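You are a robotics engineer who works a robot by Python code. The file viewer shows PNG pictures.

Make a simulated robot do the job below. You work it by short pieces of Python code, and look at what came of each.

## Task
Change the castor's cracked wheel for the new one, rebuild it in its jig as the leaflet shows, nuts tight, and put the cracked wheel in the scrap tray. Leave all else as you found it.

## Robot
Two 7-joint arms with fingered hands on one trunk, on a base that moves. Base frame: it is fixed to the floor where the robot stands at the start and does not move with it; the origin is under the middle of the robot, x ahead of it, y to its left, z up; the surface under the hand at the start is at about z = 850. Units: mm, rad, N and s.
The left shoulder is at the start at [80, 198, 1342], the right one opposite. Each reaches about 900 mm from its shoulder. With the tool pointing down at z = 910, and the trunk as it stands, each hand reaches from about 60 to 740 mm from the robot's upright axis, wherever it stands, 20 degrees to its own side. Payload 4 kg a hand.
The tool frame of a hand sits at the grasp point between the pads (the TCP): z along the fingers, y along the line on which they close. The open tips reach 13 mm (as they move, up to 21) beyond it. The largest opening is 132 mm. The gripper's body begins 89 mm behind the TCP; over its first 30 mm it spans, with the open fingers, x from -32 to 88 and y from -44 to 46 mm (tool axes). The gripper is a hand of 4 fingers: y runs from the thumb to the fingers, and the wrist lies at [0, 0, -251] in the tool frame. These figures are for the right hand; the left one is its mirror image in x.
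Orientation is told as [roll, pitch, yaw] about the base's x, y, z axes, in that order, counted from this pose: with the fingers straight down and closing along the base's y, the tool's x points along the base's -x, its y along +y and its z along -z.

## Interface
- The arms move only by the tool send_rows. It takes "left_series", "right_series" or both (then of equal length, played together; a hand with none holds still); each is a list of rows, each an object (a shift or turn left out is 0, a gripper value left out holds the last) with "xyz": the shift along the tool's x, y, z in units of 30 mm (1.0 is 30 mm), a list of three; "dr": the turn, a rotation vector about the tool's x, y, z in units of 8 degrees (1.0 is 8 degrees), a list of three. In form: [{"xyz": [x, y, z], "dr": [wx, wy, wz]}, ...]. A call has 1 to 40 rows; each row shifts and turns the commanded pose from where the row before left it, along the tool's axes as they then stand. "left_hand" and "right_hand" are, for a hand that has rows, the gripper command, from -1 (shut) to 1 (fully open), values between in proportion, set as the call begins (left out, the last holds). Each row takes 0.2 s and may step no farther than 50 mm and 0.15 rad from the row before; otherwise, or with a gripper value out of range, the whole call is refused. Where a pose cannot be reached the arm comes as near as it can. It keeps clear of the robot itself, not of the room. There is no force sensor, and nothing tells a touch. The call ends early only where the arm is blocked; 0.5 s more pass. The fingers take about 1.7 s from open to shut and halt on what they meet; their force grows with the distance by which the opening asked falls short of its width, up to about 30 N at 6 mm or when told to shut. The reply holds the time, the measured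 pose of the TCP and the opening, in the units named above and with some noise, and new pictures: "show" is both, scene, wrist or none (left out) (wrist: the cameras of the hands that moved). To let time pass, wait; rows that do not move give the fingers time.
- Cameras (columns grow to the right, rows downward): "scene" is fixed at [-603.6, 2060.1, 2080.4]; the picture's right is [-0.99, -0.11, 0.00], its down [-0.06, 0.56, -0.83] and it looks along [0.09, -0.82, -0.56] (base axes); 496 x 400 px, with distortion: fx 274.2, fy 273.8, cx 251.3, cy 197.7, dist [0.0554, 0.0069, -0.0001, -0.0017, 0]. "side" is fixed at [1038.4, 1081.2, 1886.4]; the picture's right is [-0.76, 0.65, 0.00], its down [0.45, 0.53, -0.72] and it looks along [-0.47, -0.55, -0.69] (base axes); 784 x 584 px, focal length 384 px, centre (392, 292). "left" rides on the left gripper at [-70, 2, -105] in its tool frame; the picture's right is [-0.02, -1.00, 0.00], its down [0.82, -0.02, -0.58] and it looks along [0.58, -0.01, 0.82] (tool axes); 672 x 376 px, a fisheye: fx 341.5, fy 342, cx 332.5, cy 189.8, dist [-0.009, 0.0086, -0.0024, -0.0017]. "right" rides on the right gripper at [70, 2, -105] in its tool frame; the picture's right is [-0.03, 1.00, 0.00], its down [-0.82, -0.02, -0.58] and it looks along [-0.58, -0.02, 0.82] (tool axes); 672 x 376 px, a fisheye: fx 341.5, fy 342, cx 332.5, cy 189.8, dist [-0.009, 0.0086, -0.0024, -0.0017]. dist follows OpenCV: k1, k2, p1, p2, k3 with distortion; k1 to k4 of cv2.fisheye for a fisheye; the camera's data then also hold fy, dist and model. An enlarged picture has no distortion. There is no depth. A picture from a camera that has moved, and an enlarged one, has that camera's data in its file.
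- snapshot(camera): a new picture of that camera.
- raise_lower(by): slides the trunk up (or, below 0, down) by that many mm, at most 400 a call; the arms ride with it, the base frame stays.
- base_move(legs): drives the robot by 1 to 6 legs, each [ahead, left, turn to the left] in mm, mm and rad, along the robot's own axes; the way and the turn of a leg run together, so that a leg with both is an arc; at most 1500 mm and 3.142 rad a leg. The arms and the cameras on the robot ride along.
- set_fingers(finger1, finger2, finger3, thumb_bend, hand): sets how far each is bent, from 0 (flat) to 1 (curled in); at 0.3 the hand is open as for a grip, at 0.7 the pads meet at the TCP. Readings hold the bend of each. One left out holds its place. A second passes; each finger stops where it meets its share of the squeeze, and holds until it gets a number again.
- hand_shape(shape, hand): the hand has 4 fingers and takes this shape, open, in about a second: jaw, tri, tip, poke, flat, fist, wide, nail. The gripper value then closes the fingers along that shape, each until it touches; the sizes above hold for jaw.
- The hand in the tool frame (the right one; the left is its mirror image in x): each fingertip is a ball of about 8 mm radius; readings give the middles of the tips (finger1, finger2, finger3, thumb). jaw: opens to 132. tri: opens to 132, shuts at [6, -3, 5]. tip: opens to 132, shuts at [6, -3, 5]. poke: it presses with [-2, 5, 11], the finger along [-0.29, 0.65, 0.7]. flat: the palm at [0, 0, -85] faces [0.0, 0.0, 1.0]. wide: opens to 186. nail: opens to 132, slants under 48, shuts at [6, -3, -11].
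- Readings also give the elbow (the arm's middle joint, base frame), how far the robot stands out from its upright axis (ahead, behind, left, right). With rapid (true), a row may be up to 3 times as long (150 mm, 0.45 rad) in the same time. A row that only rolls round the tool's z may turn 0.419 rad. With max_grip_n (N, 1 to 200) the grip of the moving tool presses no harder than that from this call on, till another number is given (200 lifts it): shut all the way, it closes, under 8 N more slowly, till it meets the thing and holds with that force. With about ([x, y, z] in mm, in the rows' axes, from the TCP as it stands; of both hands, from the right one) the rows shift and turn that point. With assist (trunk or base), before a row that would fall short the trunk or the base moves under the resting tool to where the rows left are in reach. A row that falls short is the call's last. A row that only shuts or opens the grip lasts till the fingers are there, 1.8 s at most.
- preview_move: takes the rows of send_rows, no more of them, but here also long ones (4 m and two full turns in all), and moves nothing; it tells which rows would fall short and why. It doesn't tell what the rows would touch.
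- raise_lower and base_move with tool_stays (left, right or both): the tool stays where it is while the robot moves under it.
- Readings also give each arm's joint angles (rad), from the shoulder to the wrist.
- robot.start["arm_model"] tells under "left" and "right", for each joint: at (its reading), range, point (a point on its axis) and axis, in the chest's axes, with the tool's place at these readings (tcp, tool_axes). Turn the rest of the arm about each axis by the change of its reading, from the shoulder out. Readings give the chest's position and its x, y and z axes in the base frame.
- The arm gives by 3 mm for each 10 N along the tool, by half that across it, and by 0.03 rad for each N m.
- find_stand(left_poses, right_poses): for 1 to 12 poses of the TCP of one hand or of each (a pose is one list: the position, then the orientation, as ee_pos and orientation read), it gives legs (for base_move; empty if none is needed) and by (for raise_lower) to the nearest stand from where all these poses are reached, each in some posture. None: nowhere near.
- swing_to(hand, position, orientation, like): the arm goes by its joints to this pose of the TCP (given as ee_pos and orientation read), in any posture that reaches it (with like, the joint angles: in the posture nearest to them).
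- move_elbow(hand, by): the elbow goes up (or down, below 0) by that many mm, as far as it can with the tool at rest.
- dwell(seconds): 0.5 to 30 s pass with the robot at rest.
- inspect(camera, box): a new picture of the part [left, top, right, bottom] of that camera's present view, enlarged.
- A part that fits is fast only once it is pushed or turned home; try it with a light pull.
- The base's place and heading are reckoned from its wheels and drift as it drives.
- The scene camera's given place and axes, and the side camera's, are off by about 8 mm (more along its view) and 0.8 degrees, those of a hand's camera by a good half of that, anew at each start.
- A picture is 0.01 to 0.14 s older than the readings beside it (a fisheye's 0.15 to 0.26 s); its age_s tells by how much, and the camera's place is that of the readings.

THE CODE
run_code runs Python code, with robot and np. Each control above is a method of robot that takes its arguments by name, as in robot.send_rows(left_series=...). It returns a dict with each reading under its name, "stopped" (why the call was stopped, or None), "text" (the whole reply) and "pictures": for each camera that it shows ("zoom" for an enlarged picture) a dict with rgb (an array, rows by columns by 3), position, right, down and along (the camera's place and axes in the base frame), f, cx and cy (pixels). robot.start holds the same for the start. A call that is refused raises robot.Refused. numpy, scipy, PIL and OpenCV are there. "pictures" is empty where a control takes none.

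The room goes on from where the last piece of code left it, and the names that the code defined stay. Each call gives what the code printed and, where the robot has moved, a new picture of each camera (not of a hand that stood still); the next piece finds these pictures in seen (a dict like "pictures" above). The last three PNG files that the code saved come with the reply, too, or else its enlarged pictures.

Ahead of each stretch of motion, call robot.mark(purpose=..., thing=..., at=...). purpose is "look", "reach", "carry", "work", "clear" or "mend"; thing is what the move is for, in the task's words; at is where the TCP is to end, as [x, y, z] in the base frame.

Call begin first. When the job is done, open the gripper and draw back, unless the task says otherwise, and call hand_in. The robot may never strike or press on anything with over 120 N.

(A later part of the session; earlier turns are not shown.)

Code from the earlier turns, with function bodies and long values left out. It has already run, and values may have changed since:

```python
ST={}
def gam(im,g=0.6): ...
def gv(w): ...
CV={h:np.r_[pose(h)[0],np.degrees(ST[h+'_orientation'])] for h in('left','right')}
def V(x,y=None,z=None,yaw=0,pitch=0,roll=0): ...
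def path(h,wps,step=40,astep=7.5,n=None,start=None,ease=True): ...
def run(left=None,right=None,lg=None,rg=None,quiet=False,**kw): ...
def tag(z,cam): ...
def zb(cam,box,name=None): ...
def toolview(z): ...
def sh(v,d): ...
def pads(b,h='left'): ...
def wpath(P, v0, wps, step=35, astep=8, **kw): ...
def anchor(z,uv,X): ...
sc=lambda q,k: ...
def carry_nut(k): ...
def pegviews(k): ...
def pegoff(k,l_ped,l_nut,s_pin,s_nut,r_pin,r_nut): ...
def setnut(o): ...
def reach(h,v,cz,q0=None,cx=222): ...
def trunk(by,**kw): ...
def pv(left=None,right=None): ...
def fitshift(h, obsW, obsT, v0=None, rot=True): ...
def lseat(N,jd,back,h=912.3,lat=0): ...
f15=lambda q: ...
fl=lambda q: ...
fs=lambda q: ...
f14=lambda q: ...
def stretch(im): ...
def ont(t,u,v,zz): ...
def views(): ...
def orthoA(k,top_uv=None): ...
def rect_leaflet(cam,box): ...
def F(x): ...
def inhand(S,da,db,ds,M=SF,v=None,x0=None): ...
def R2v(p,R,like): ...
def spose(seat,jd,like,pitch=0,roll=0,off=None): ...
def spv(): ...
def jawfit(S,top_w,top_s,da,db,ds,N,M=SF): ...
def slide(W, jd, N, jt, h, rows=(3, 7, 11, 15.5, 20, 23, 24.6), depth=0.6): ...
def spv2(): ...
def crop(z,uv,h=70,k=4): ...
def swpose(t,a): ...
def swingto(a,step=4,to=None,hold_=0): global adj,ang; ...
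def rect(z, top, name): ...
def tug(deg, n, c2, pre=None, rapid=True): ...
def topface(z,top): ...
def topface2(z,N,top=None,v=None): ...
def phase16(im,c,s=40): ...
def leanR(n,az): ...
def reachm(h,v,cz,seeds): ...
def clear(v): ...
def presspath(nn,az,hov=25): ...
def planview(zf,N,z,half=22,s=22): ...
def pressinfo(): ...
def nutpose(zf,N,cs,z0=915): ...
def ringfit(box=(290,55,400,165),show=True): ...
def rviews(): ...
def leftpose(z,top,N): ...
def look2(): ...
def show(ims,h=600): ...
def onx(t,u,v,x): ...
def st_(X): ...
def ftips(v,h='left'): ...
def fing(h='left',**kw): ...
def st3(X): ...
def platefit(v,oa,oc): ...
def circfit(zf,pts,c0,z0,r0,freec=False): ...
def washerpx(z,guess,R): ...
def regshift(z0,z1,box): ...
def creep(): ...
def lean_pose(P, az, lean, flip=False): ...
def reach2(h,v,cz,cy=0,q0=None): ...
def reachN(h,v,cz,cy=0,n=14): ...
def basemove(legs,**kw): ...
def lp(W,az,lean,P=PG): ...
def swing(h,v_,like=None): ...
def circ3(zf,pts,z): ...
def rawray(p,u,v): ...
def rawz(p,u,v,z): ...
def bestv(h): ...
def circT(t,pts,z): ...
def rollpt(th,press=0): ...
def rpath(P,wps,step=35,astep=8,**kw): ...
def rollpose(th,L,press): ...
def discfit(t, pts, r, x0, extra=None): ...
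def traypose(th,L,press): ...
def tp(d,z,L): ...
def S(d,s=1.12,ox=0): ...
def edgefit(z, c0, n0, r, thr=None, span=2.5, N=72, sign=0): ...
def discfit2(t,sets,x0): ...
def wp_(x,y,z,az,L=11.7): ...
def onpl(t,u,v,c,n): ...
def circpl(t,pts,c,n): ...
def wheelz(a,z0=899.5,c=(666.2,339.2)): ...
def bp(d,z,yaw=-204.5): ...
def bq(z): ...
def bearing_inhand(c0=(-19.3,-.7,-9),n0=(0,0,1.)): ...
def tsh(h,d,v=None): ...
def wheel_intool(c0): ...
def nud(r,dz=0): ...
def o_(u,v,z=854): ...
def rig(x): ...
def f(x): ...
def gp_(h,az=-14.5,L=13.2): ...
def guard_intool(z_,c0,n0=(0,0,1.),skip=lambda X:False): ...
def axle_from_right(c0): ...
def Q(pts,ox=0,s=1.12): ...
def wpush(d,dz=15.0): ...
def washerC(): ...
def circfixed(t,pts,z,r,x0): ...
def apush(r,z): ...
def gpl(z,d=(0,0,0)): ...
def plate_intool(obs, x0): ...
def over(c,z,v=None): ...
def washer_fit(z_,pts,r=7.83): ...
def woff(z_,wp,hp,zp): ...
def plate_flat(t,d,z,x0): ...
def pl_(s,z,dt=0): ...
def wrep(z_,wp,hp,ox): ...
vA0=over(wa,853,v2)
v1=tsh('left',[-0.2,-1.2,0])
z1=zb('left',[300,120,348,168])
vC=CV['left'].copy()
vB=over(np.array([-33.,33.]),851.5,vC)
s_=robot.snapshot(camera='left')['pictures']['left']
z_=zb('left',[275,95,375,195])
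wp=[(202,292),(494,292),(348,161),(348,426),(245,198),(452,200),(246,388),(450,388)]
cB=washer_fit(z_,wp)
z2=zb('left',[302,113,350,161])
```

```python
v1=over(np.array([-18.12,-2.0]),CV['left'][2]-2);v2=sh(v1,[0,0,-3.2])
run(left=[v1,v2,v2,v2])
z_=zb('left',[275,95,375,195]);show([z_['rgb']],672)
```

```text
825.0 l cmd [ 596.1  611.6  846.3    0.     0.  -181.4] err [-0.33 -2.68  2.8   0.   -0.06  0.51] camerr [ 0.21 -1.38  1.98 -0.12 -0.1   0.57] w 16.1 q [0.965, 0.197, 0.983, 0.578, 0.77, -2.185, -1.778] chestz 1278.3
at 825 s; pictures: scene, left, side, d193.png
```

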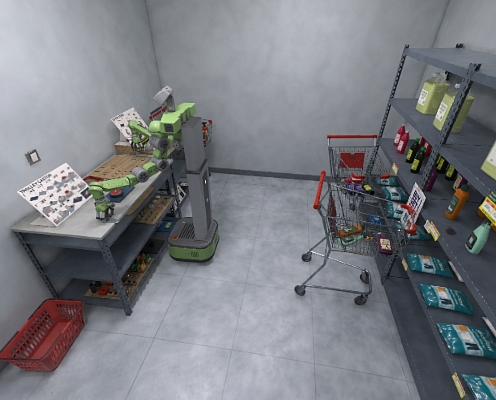

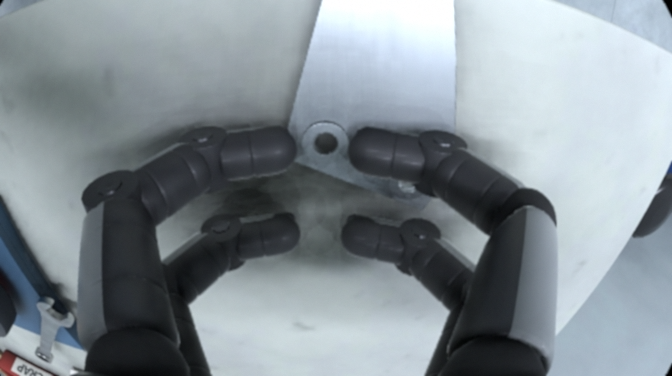

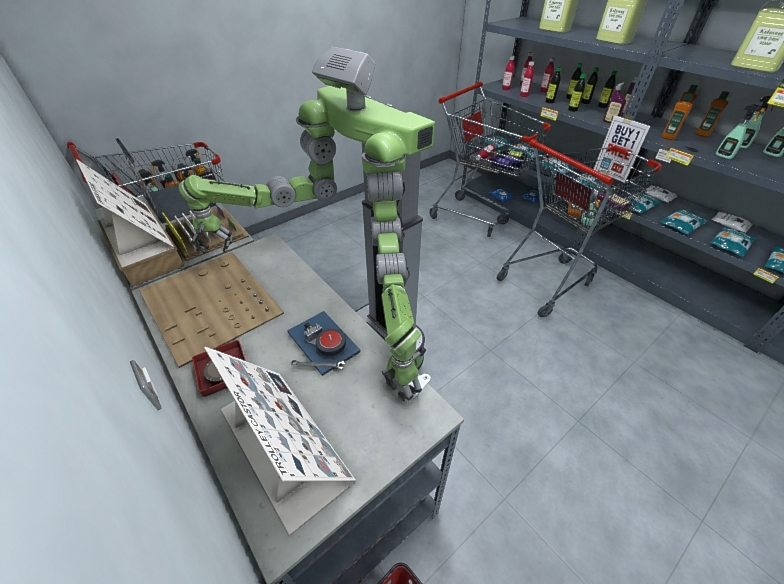

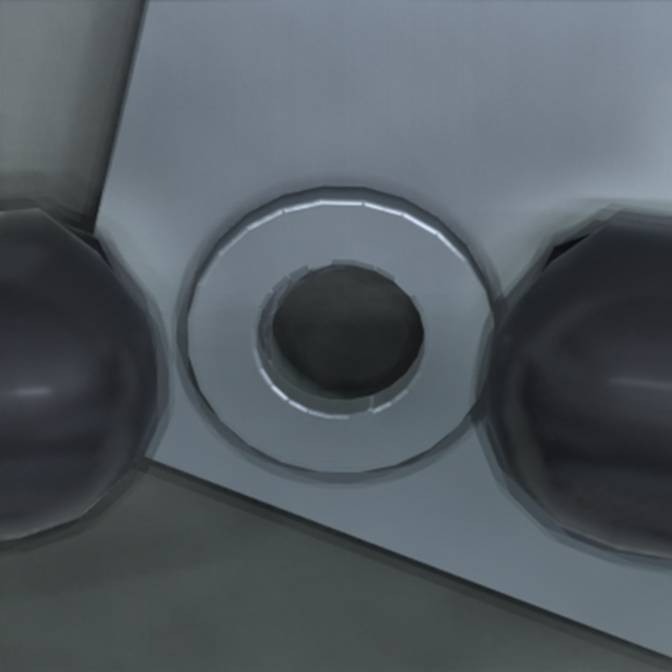

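```python
v0_=CV['left'].copy()
run(left=[v0_]*3,lg=-1,max_grip_n=5)
print(ST['left_fingertips'])
z1=zb('left',[300,120,348,168])
show([gam(z1['rgb'],0.7)],700)
```

```text
826.1 l cmd [ 596.1  611.6  846.3    0.     0.  -181.4] err [-0.33 -2.78  2.5   0.   -0.06  0.51] camerr [ 0.16 -1.43  1.74 -0.09 -0.13  0.56] w 4.8 q [0.965, 0.197, 0.983, 0.578, 0.77, -2.185, -1.778] chestz 1278.2
[[-18.3, 12.2, -11.5], [17.2, 5.3, -10.8], [17.9, -6.5, -10.8], [-19.0, -12.7, -10.8]]
at 826 s; pictures: scene, left, side, d194.png
```

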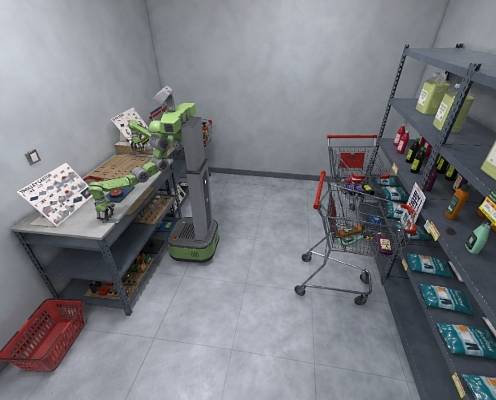

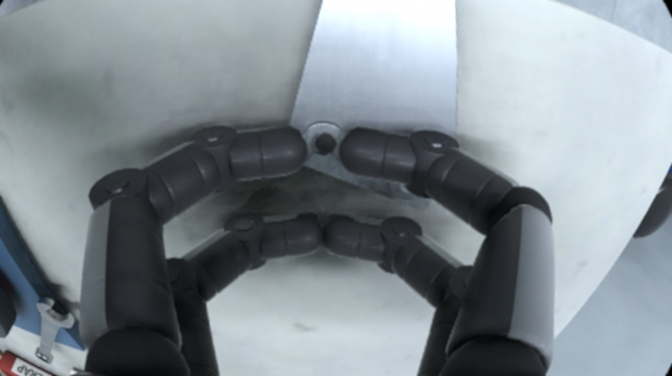

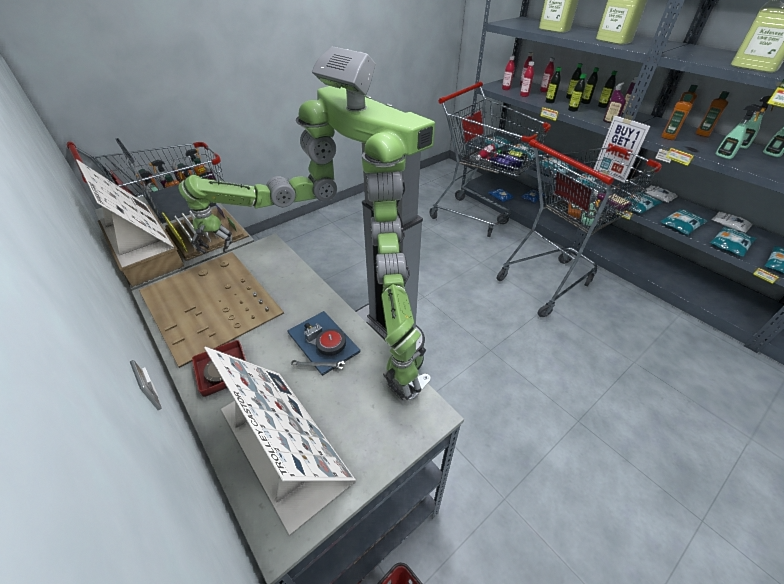

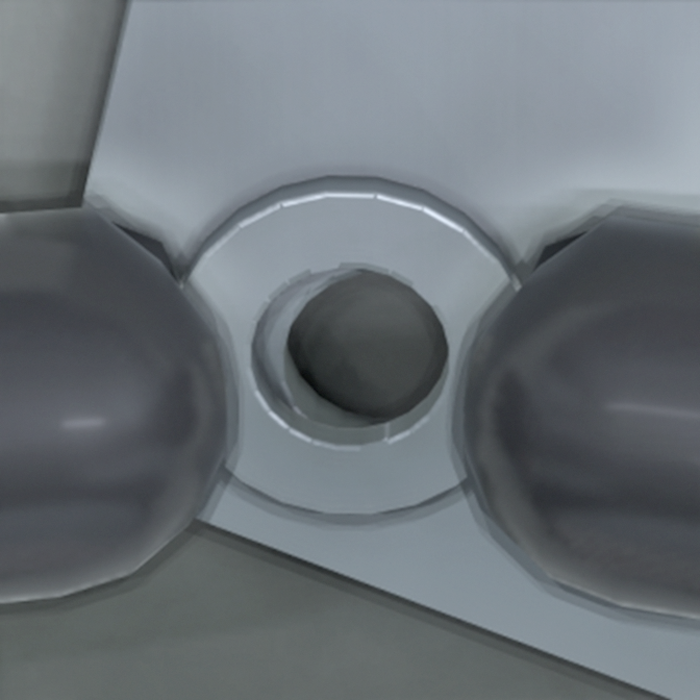

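```python
v1=tsh('left',[1.0,-1.0,-0.6])
run(left=[v1]*4)
z1=zb('left',[300,120,348,168])
show([gam(z1['rgb'],0.7)],700)
```

```text
827.1 l cmd [ 597.2  612.6  846.9    0.     0.  -181.4] err [-0.05 -1.56  3.5   0.   -0.06  0.51] camerr [ 0.75 -0.64  2.69  0.02 -0.17  0.62] w 4.4 q [0.963, 0.206, 0.976, 0.572, 0.768, -2.183, -1.778] chestz 1278.2
at 827 s; pictures: scene, side, d195.png
```

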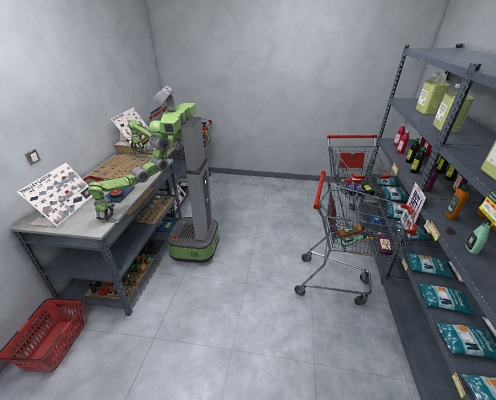

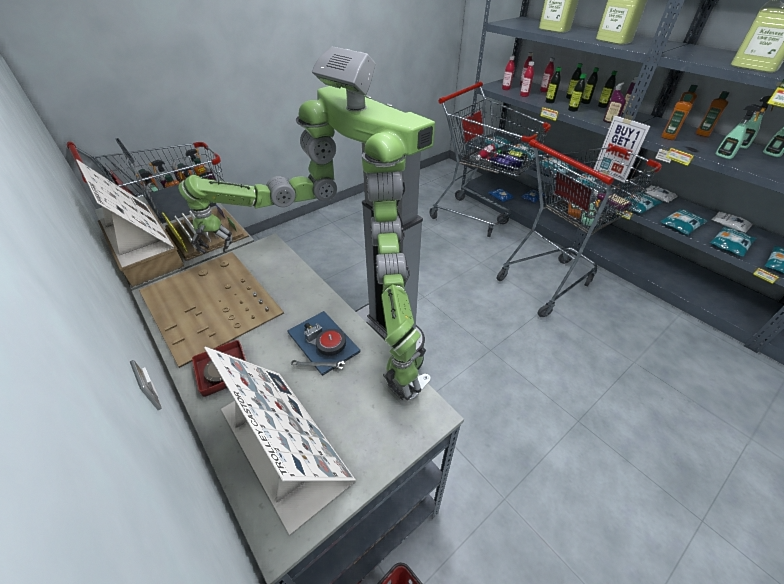

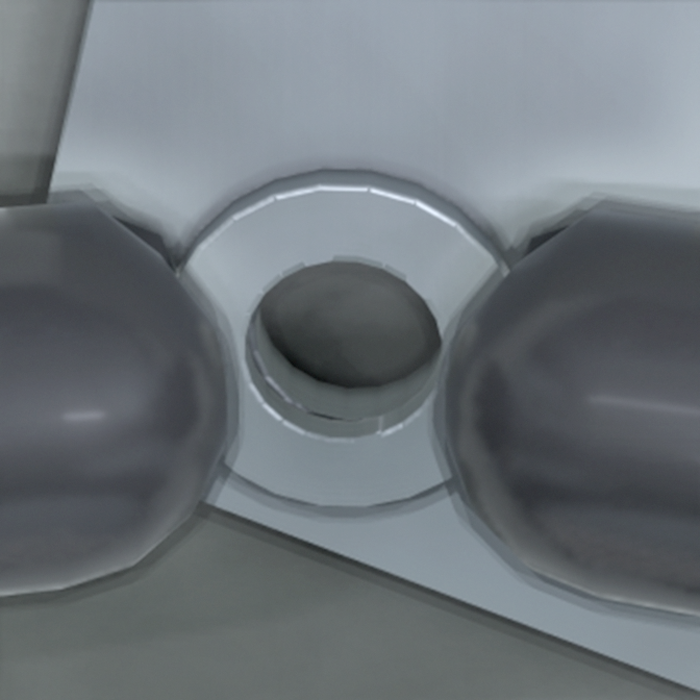

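```python
v1=tsh('left',[0,-0.15,0.3])
run(left=[v1]*2,quiet=True)
run(left=[v1]*2,lg=gv(16),quiet=True)
z1=zb('left',[300,120,348,168])
print(vA0)
robot.mark(purpose='mend',thing='washer A onto its hole in the plate',at=list(vA0[:3]))
vA1=vA0.copy();vA1[2]=851.5
run(left=path('left',[sh(v1,[-2,0,6]),sh(vA1,[5,0,1.5]),vA1],step=25)+[vA1,vA1])
z_=zb('left',[275,95,375,195])
show([gam(z1['rgb'],0.7),z_['rgb']],672)
```

```text
[ 531.126  633.37   853.       0.       0.    -181.4  ]
830.3 l cmd [ 531.1  633.4  851.5    0.     0.  -181.4] err [-1.23 -1.67  2.7   0.    0.    0.51] camerr [-1.16 -0.57  1.9  -0.11  0.08  0.5 ] w 16.0 q [1.101, 0.115, 1.042, 0.628, 0.803, -2.236, -1.883] chestz 1278.2
at 830 s; pictures: scene, left, side, d196.png
```

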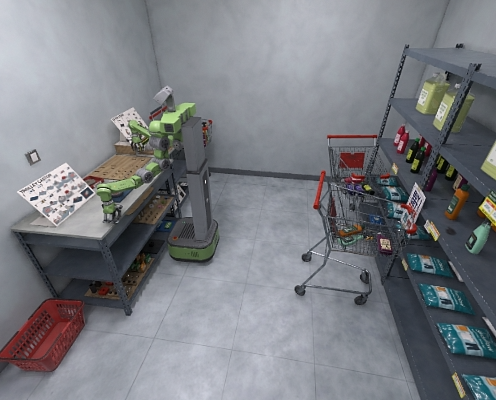

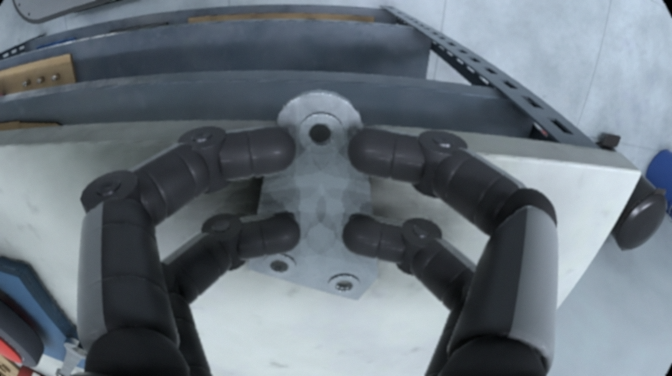

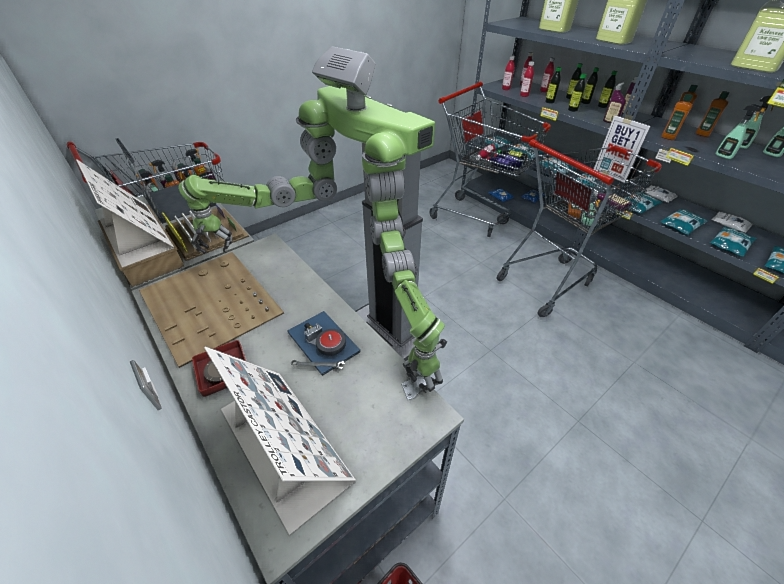

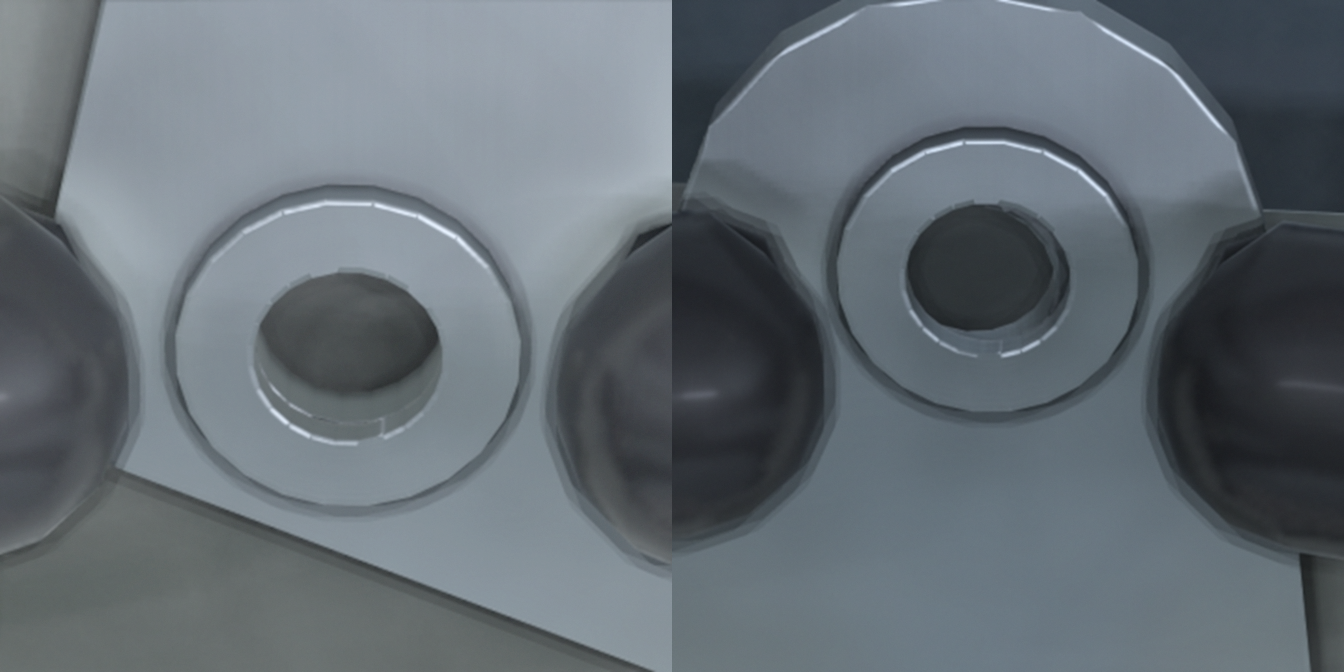

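```python
wp=[(167,272),(465,272),(315,142),(315,410),(210,180),(420,181),(211,370),(420,372)]
cA=washer_fit(z_,wp);print(cA)
```

```text
[-19.46    0.18   -0.875]
at 830 s; pictures: none, as the robot has not moved
```

```python
v1=over(np.array([-19.3,0.4]),CV['left'][2]-2);v2=sh(v1,[0,0,-2.3])
run(left=[v1,v2,v2,v2])
z_=zb('left',[275,95,375,195]);show([z_['rgb']],672)
```

```text
831.2 l cmd [ 530.2  632.6  847.2    0.     0.  -181.4] err [-0.81 -1.49  3.5   0.   -0.06  0.51] camerr [-1.2  -0.6   3.42 -0.   -0.06  0.57] w 16.0 q [1.101, 0.115, 1.035, 0.632, 0.796, -2.227, -1.888] chestz 1278.2
at 831 s; pictures: scene, left, side, d197.png
```

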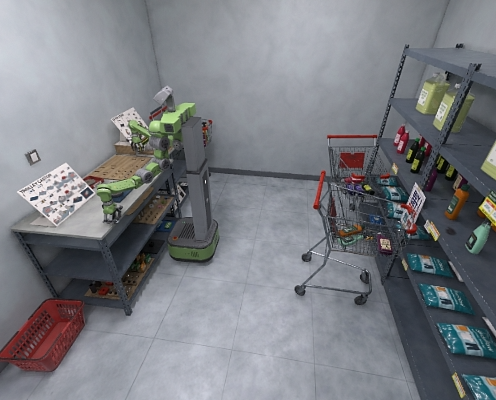

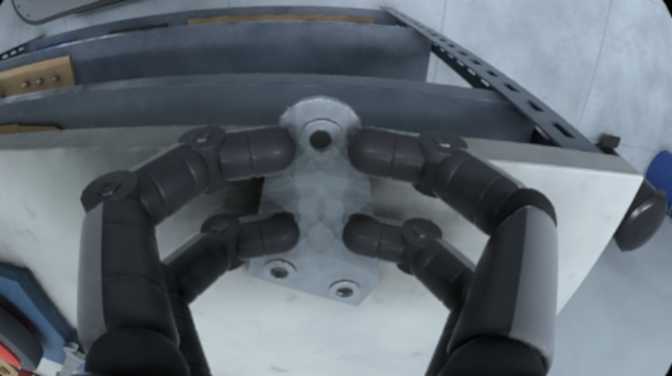

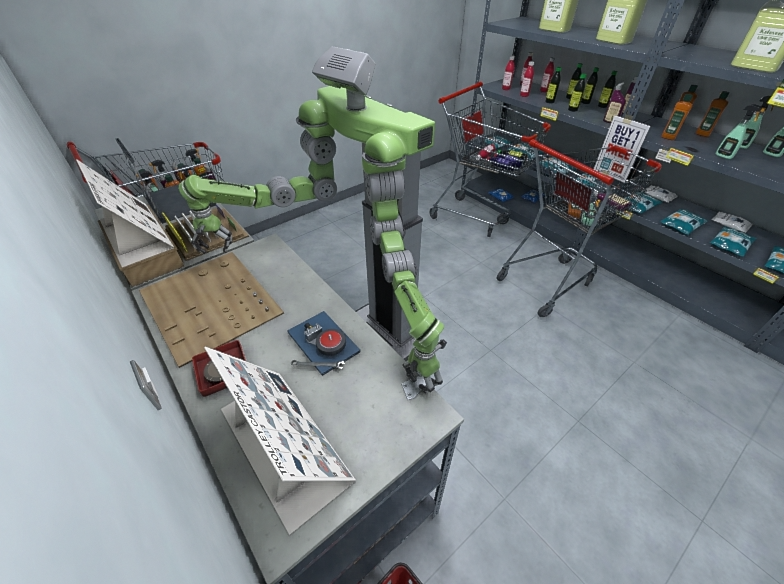

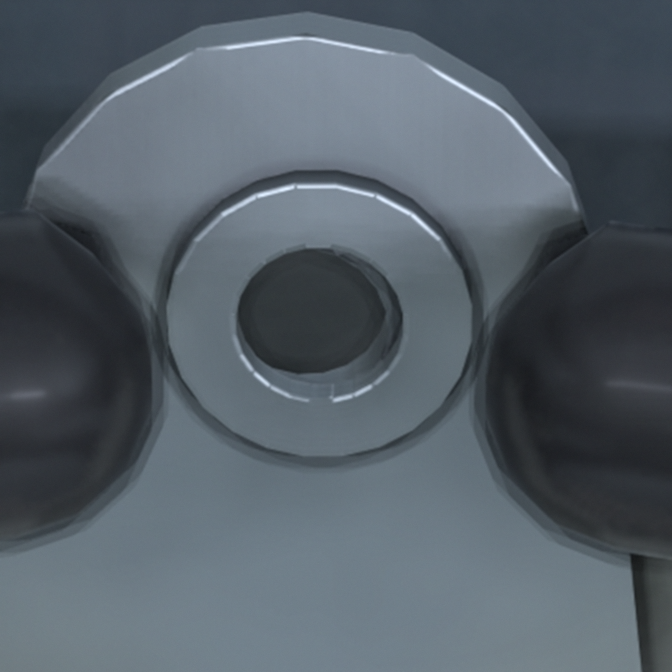

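```python
wp=[(168,318),(472,318),(320,186),(320,456),(212,225),(427,226),(213,416),(427,418)]
cA=washer_fit(z_,wp);print(cA)
```

```text
[-18.61   -0.16   -4.375]
at 831 s; pictures: none, as the robot has not moved
```

```python
v1=sh(CV['left'],[0,0,-0.8])
run(left=[v1,v1],quiet=True)
run(left=[v1]*3,lg=-1)
print(ST['left_fingertips'])
z1=zb('left',[300,120,348,168])
show([gam(z1['rgb'],0.7)],700)
```

```text
833.7 l cmd [ 530.2  632.6  846.4    0.     0.  -181.4] err [-1.31 -1.29  3.5  -0.11 -0.06  0.51] camerr [ 0.04 -1.22  3.39 -0.04 -0.09  0.57] w 4.1 q [1.1, 0.113, 1.033, 0.634, 0.792, -2.225, -1.89] chestz 1278.3
[[-18.5, 11.5, -11.4], [18.2, 5.9, -10.9], [17.9, -6.4, -11.1], [-19.2, -12.7, -10.7]]
at 834 s; pictures: scene, left, side, d198.png
```

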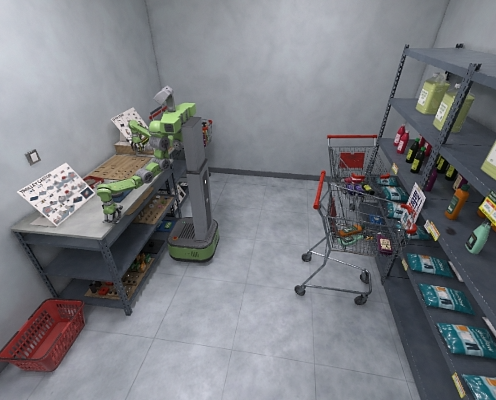

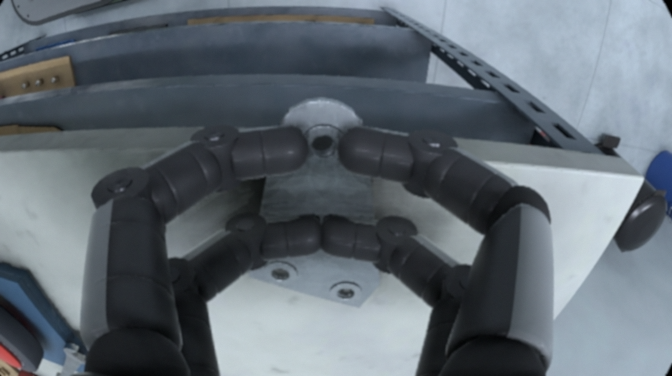

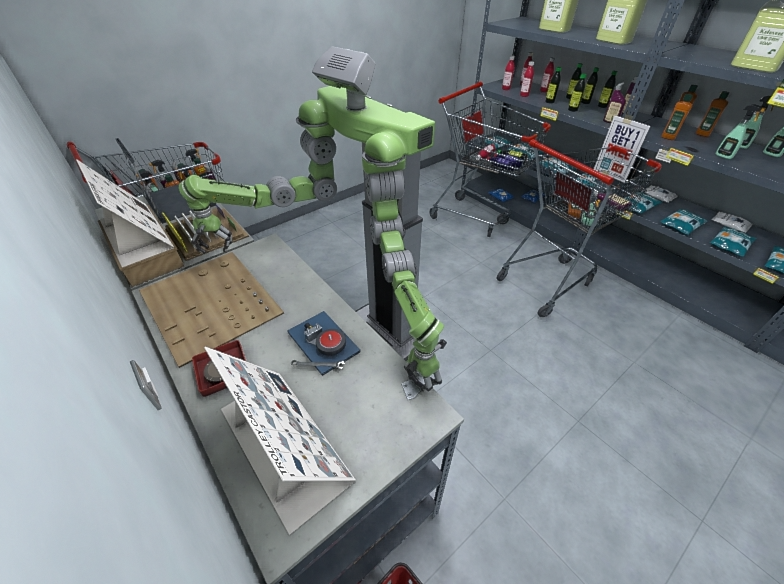

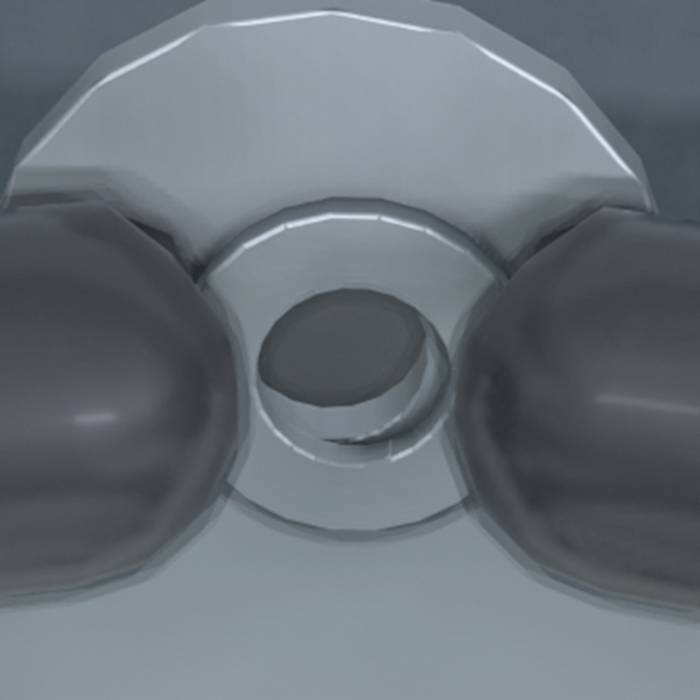

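```python
v1=tsh('left',[-0.15,0.7,-0.2])
run(left=[v1]*4)
z1=zb('left',[300,120,348,168])
show([gam(z1['rgb'],0.7)],700)
```

```text
834.6 l cmd [ 530.   631.9  846.6    0.     0.  -181.4] err [-1.64 -0.7   3.2  -0.11 -0.06  0.51] camerr [-0.28 -0.74  3.1  -0.03 -0.09  0.57] w 4.1 q [1.101, 0.112, 1.035, 0.634, 0.794, -2.225, -1.89] chestz 1278.2
at 835 s; pictures: scene, side, d199.png
```

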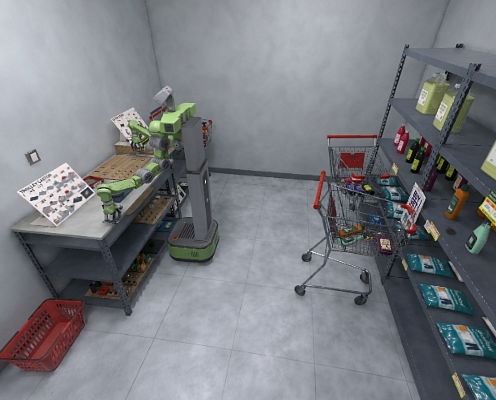

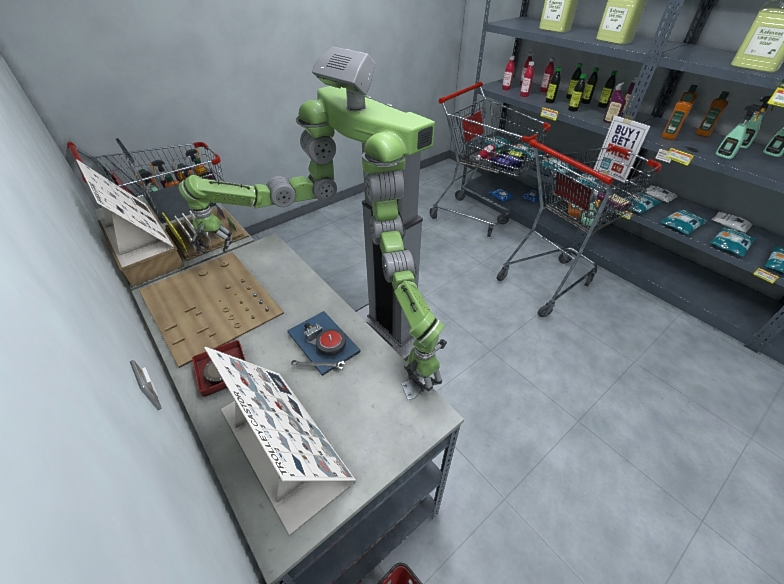

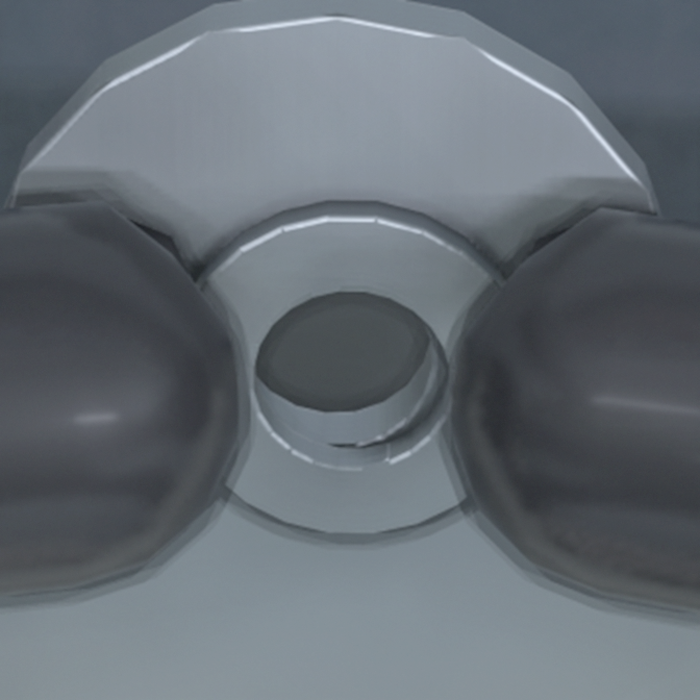

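```python
v1=tsh('left',[0,0.35,0])
run(left=[v1]*3)
z1=zb('left',[300,120,348,168])
show([gam(z1['rgb'],0.7)],700)
```

```text
835.3 l cmd [ 530.   631.5  846.6    0.     0.  -181.4] err [-1.63 -0.45  3.2   0.   -0.06  0.51] camerr [-0.3  -0.5   3.07 -0.03 -0.11  0.57] w 4.1 q [1.101, 0.11, 1.037, 0.635, 0.794, -2.227, -1.89] chestz 1278.2
at 835 s; pictures: scene, side, d200.png
```

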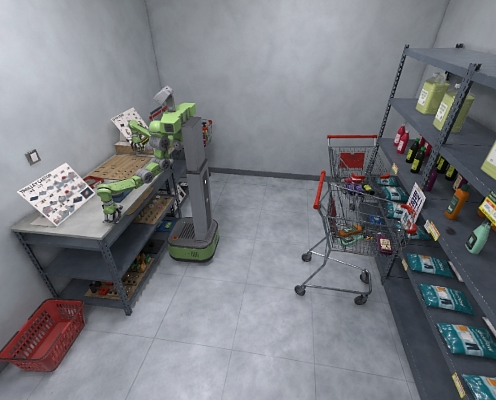

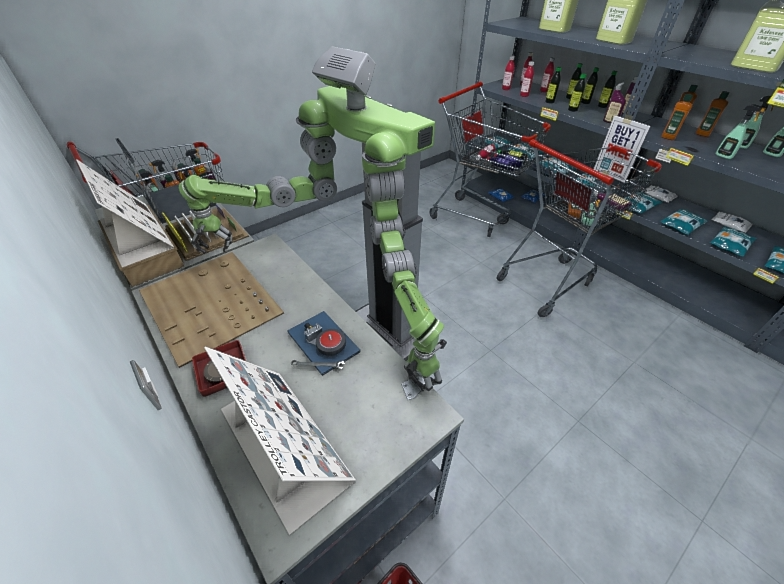

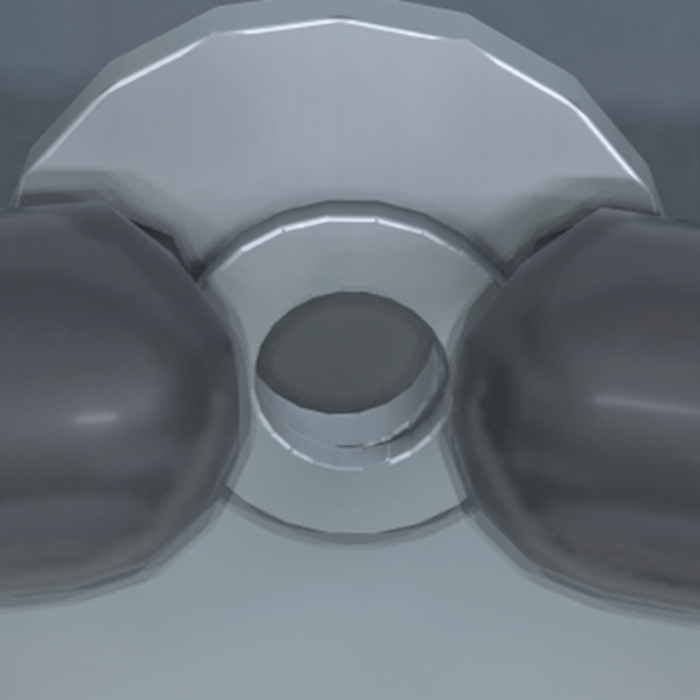

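```python
v0_=CV['left'].copy()
run(left=[v0_]*2,lg=gv(16),quiet=True)
zA_=zb('left',[300,120,348,168])
robot.mark(purpose='reach',thing='upper plate',at=[528,632,868])
v1=V(527.5,631.7,868,-184)
run(left=path('left',[sh(v0_,[0,0,8]),v1],step=15))
fing('left',finger1=0.55,thumb_bend=0.55,finger2=0.0,finger3=0.0)
s_=tag(robot.snapshot(camera='left')['pictures']['left'],'left')
z_=zb('left',[215,40,425,290])
print(z_['rgb'].shape)
show([gam(zA_['rgb'],0.7),z_['rgb']],800)
```

```text
837.8 l cmd [ 527.5  631.7  868.     0.     0.  -184. ] err [-0.5  -1.3   2.5   0.06 -0.17  0.41] camerr [ 0.98 -0.74  1.29 -0.09 -0.18  0.46] w 16.3 q [1.103, 0.105, 1.091, 0.625, 0.836, -2.295, -1.894] chestz 1278.2
  839.1 left [[-17.7, 15.9, -7.4], [17.6, 24.3, -8.4], [17.8, -23.3, -7.2], [-19.3, -19.8, -6.3]] err [-0.4 -1.1  2.   0.1 -0.2  0.5]
(672, 672, 3)
at 839 s; pictures: scene, left, side, d201.png
```

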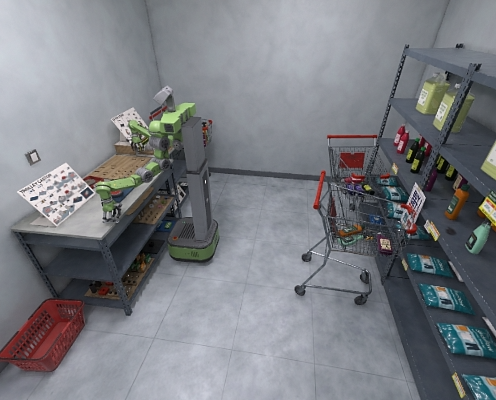

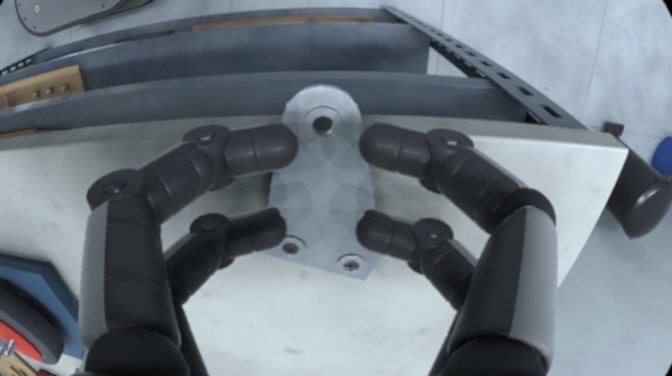

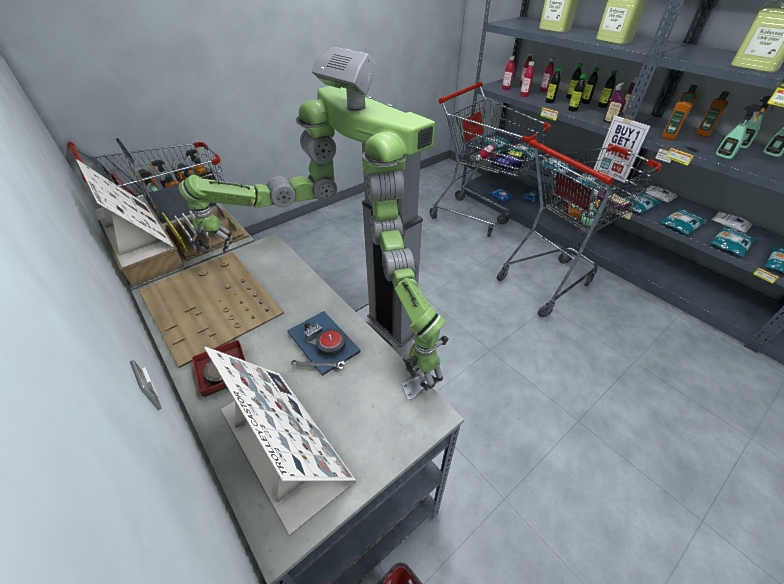

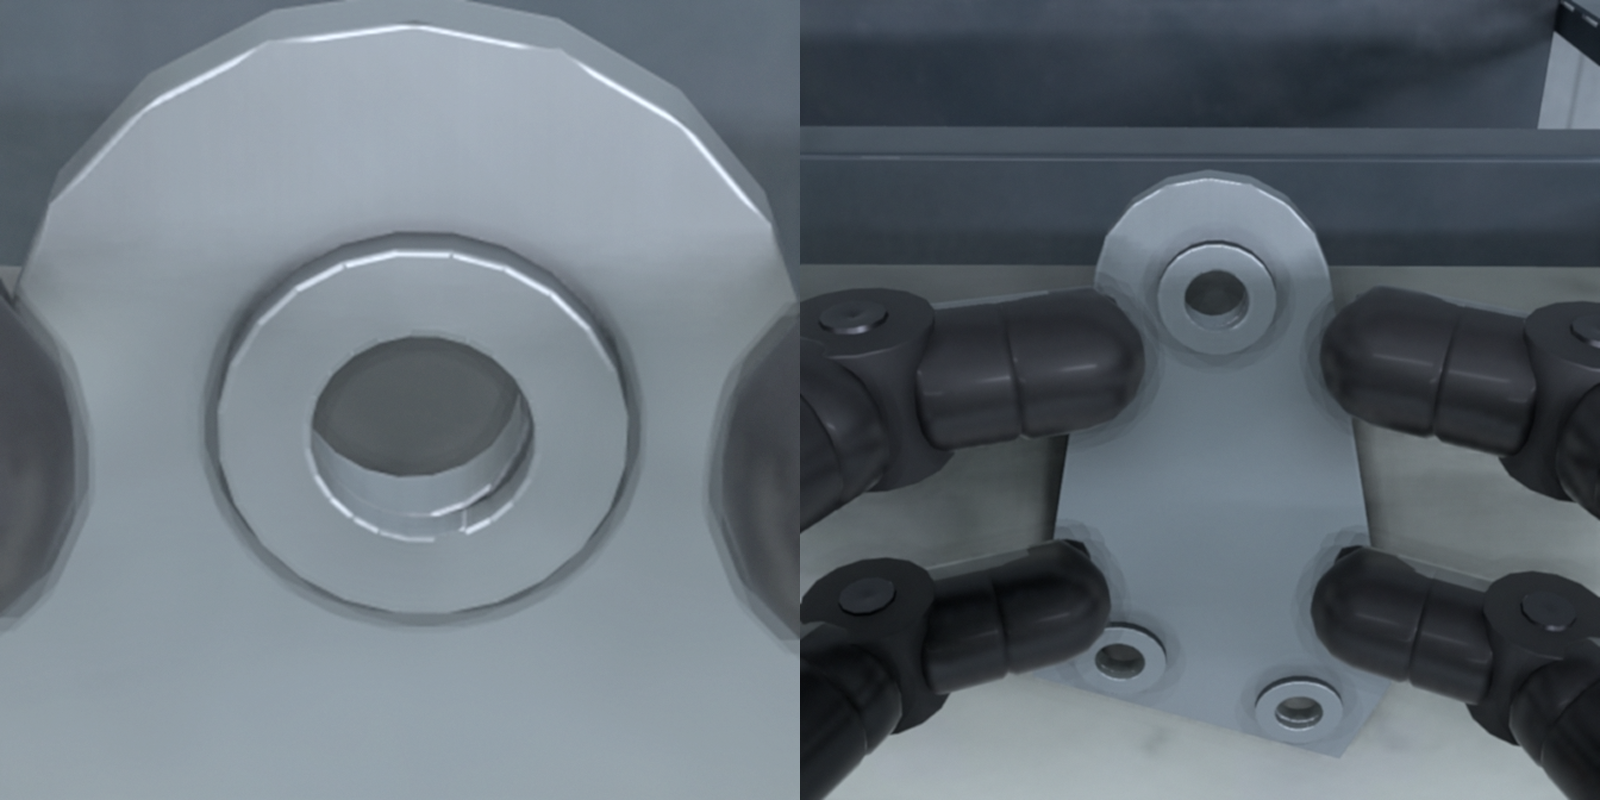

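```python
run(left=[CV['left']],max_grip_n=16,quiet=True)
fing('left',finger1=0.55,thumb_bend=0.55,finger2=0.0,finger3=0.0)
s_=tag(robot.snapshot(camera='left')['pictures']['left'],'left')
z_=zb('left',[215,55,425,290])
show([z_['rgb']],1008)
```

```text
841.1 left [[-17.9, 31.2, 4.4], [18.7, 61.8, -0.4], [18.1, -62.0, -1.6], [-18.8, -27.6, 3.1]] err [-0.4 -1.1  2.   0.1 -0.2  0.5]
at 841 s; pictures: scene, left, side, d202.png
```

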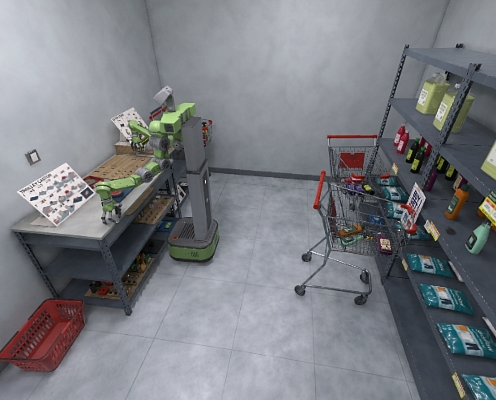

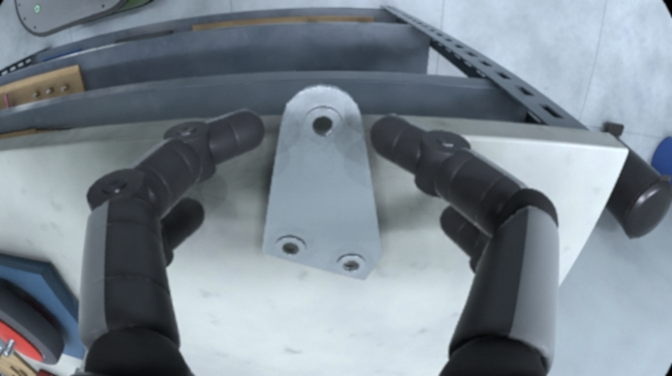

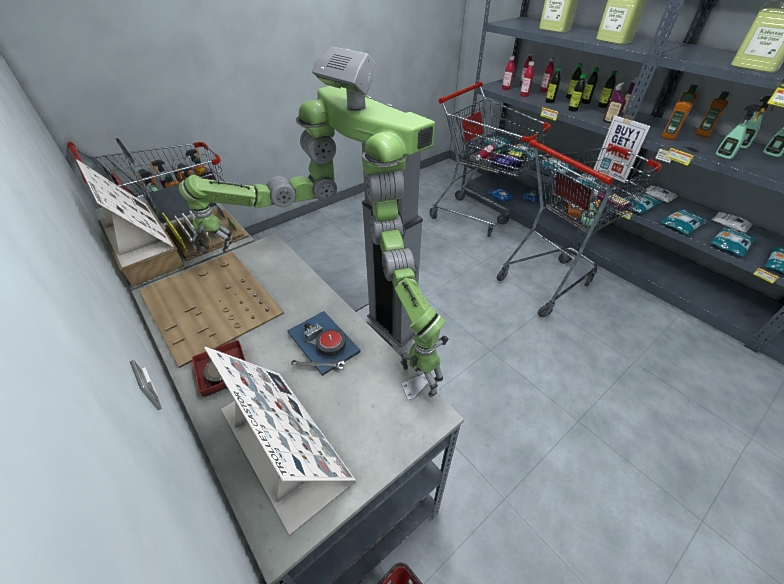

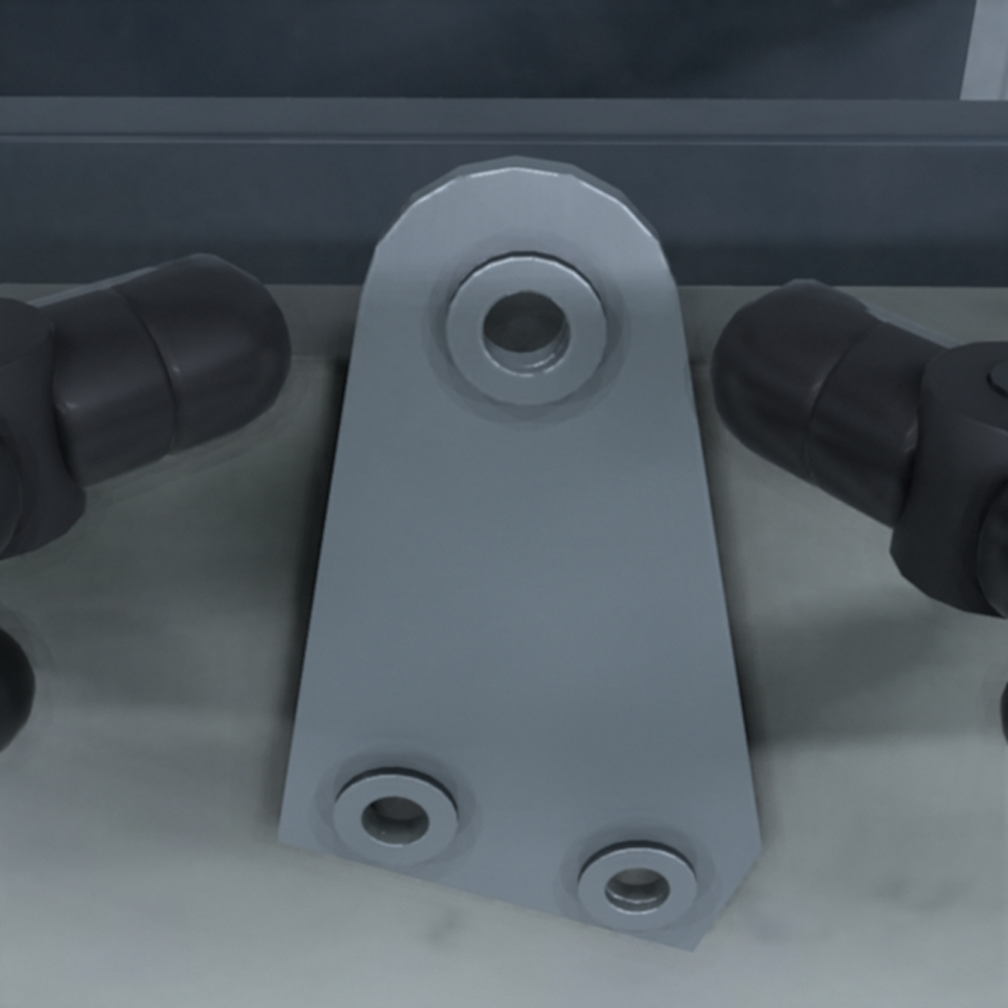

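```python
t=toolview(z_)
d={'A':(526,329),'B':(396,819),'C':(637,887),'t0':(520,168),'p1':(279,840),'p2':(694,949),'p3':(761,848)}
d={k_:(u/1.5,v/1.5) for k_,(u,v) in d.items()}
xP,RP=plate_intool([(t,d)],[-15,0,16,0,0,0])
for q in [(300,355),(340,357),(700,361)]:
    print(ont(t,q[0]/1.5,q[1]/1.5,xP[2]+3).round(1))
print(ST['left_fingertips'])
z2=zb('left',[255,105,395,150]);show([gam(z2['rgb'],0.6)],600)
```

```text
plate in tool [-15.59   0.36  16.88  -0.7    0.14   0.31] res 0.39
[-10.   23.4  19.9]
[-9.9 19.3 19.9]
[-10.6 -18.1  19.9]
[[-17.9, 31.2, 4.4], [18.7, 61.8, -0.4], [18.1, -62.0, -1.6], [-18.8, -27.6, 3.1]]
at 841 s; pictures: d203.png
```

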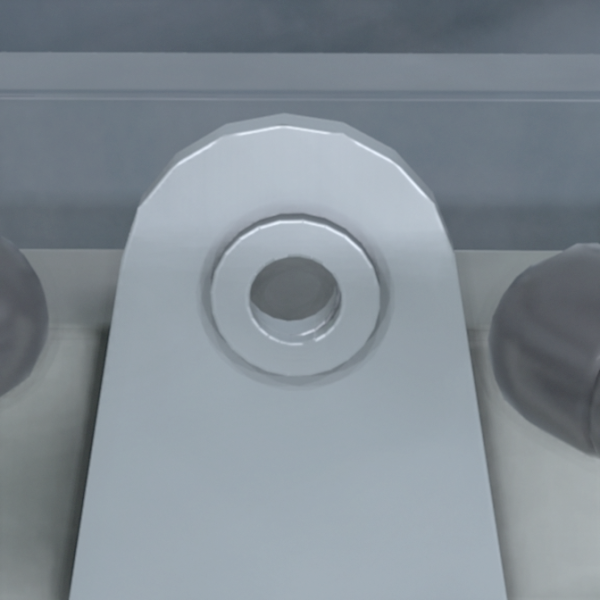

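```python
robot.mark(purpose='reach',thing='upper plate',at=[526.2,631.2,853])
vG=tsh('left',[-1.3,0.6,0])
run(left=[sh(vG,[0,0,-1.5]),sh(vG,[0,0,-3.5]),sh(vG,[0,0,-5.5]),sh(vG,[0,0,-7]),sh(vG,[0,0,-7])])
print(ST['left_fingertips'],{k_:v for k_,v in ST.items() if 'bend' in k_})
```

```text
842.6 l cmd [ 526.2  631.2  861.     0.     0.  -184. ] err [-0.26 -2.69  2.6   0.06 -0.17  0.53] camerr [ 0.71 -0.81  2.15  0.02 -0.28  0.47] w 50.8 q [1.105, 0.098, 1.079, 0.634, 0.827, -2.279, -1.904] chestz 1278.2
[[-18.3, 32.8, 5.7], [18.5, 76.0, -0.5], [18.1, -74.7, -1.2], [-19.9, -31.9, 5.8]] {'left_bend': [0.55, 0.29, 0.29, 0.55], 'right_bend': [0.52, 0.52, 0.52, 0.4]}
at 843 s; pictures: scene, left, side
```

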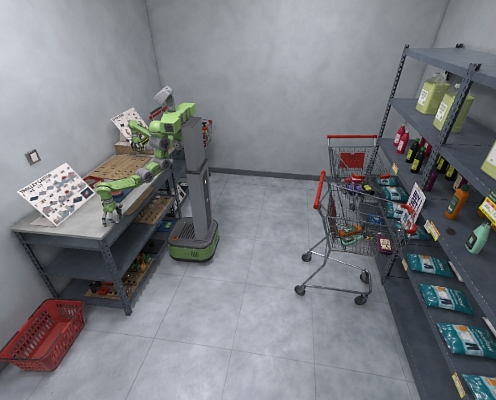

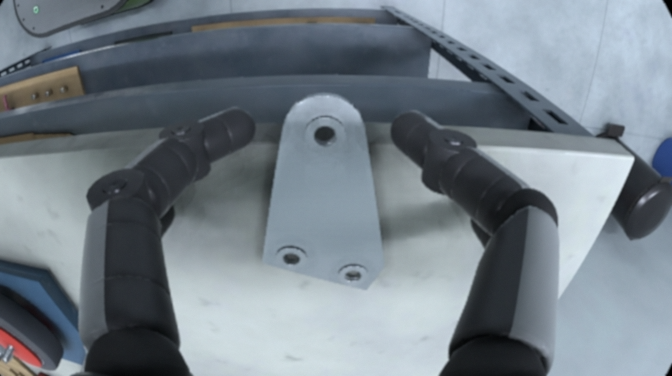

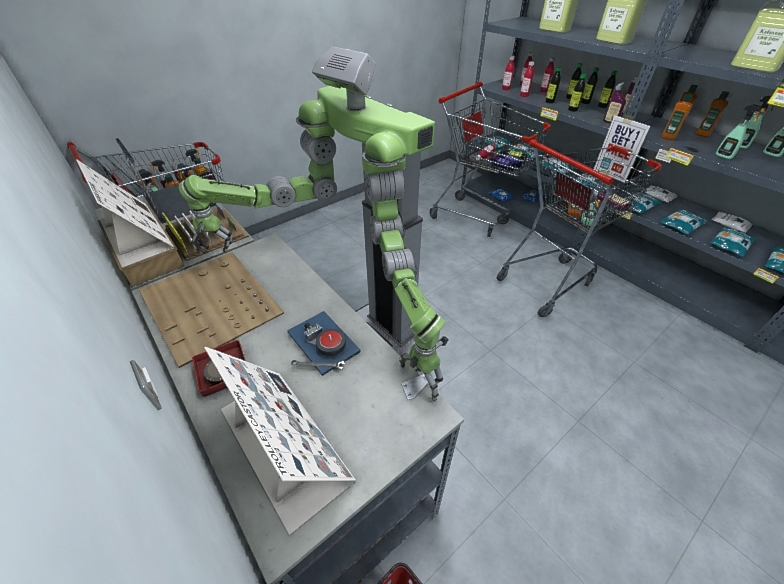

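```python
fing('left',finger1=0.575,thumb_bend=0.575,finger2=0.0,finger3=0.0)
print(ST['left_bend'])
z_=zb('left',[215,65,425,300])
show([z_['rgb']],1008)
```

```text
843.9 left [[-17.4, 29.9, 5.3], [17.9, 91.5, -4.7], [17.6, -91.0, -4.8], [-18.8, -27.6, 5.0]] err [-0.3 -2.7  2.6  0.1 -0.2  0.5]
[0.57, 0.14, 0.14, 0.57]
at 844 s; pictures: scene, left, side, d204.png
```

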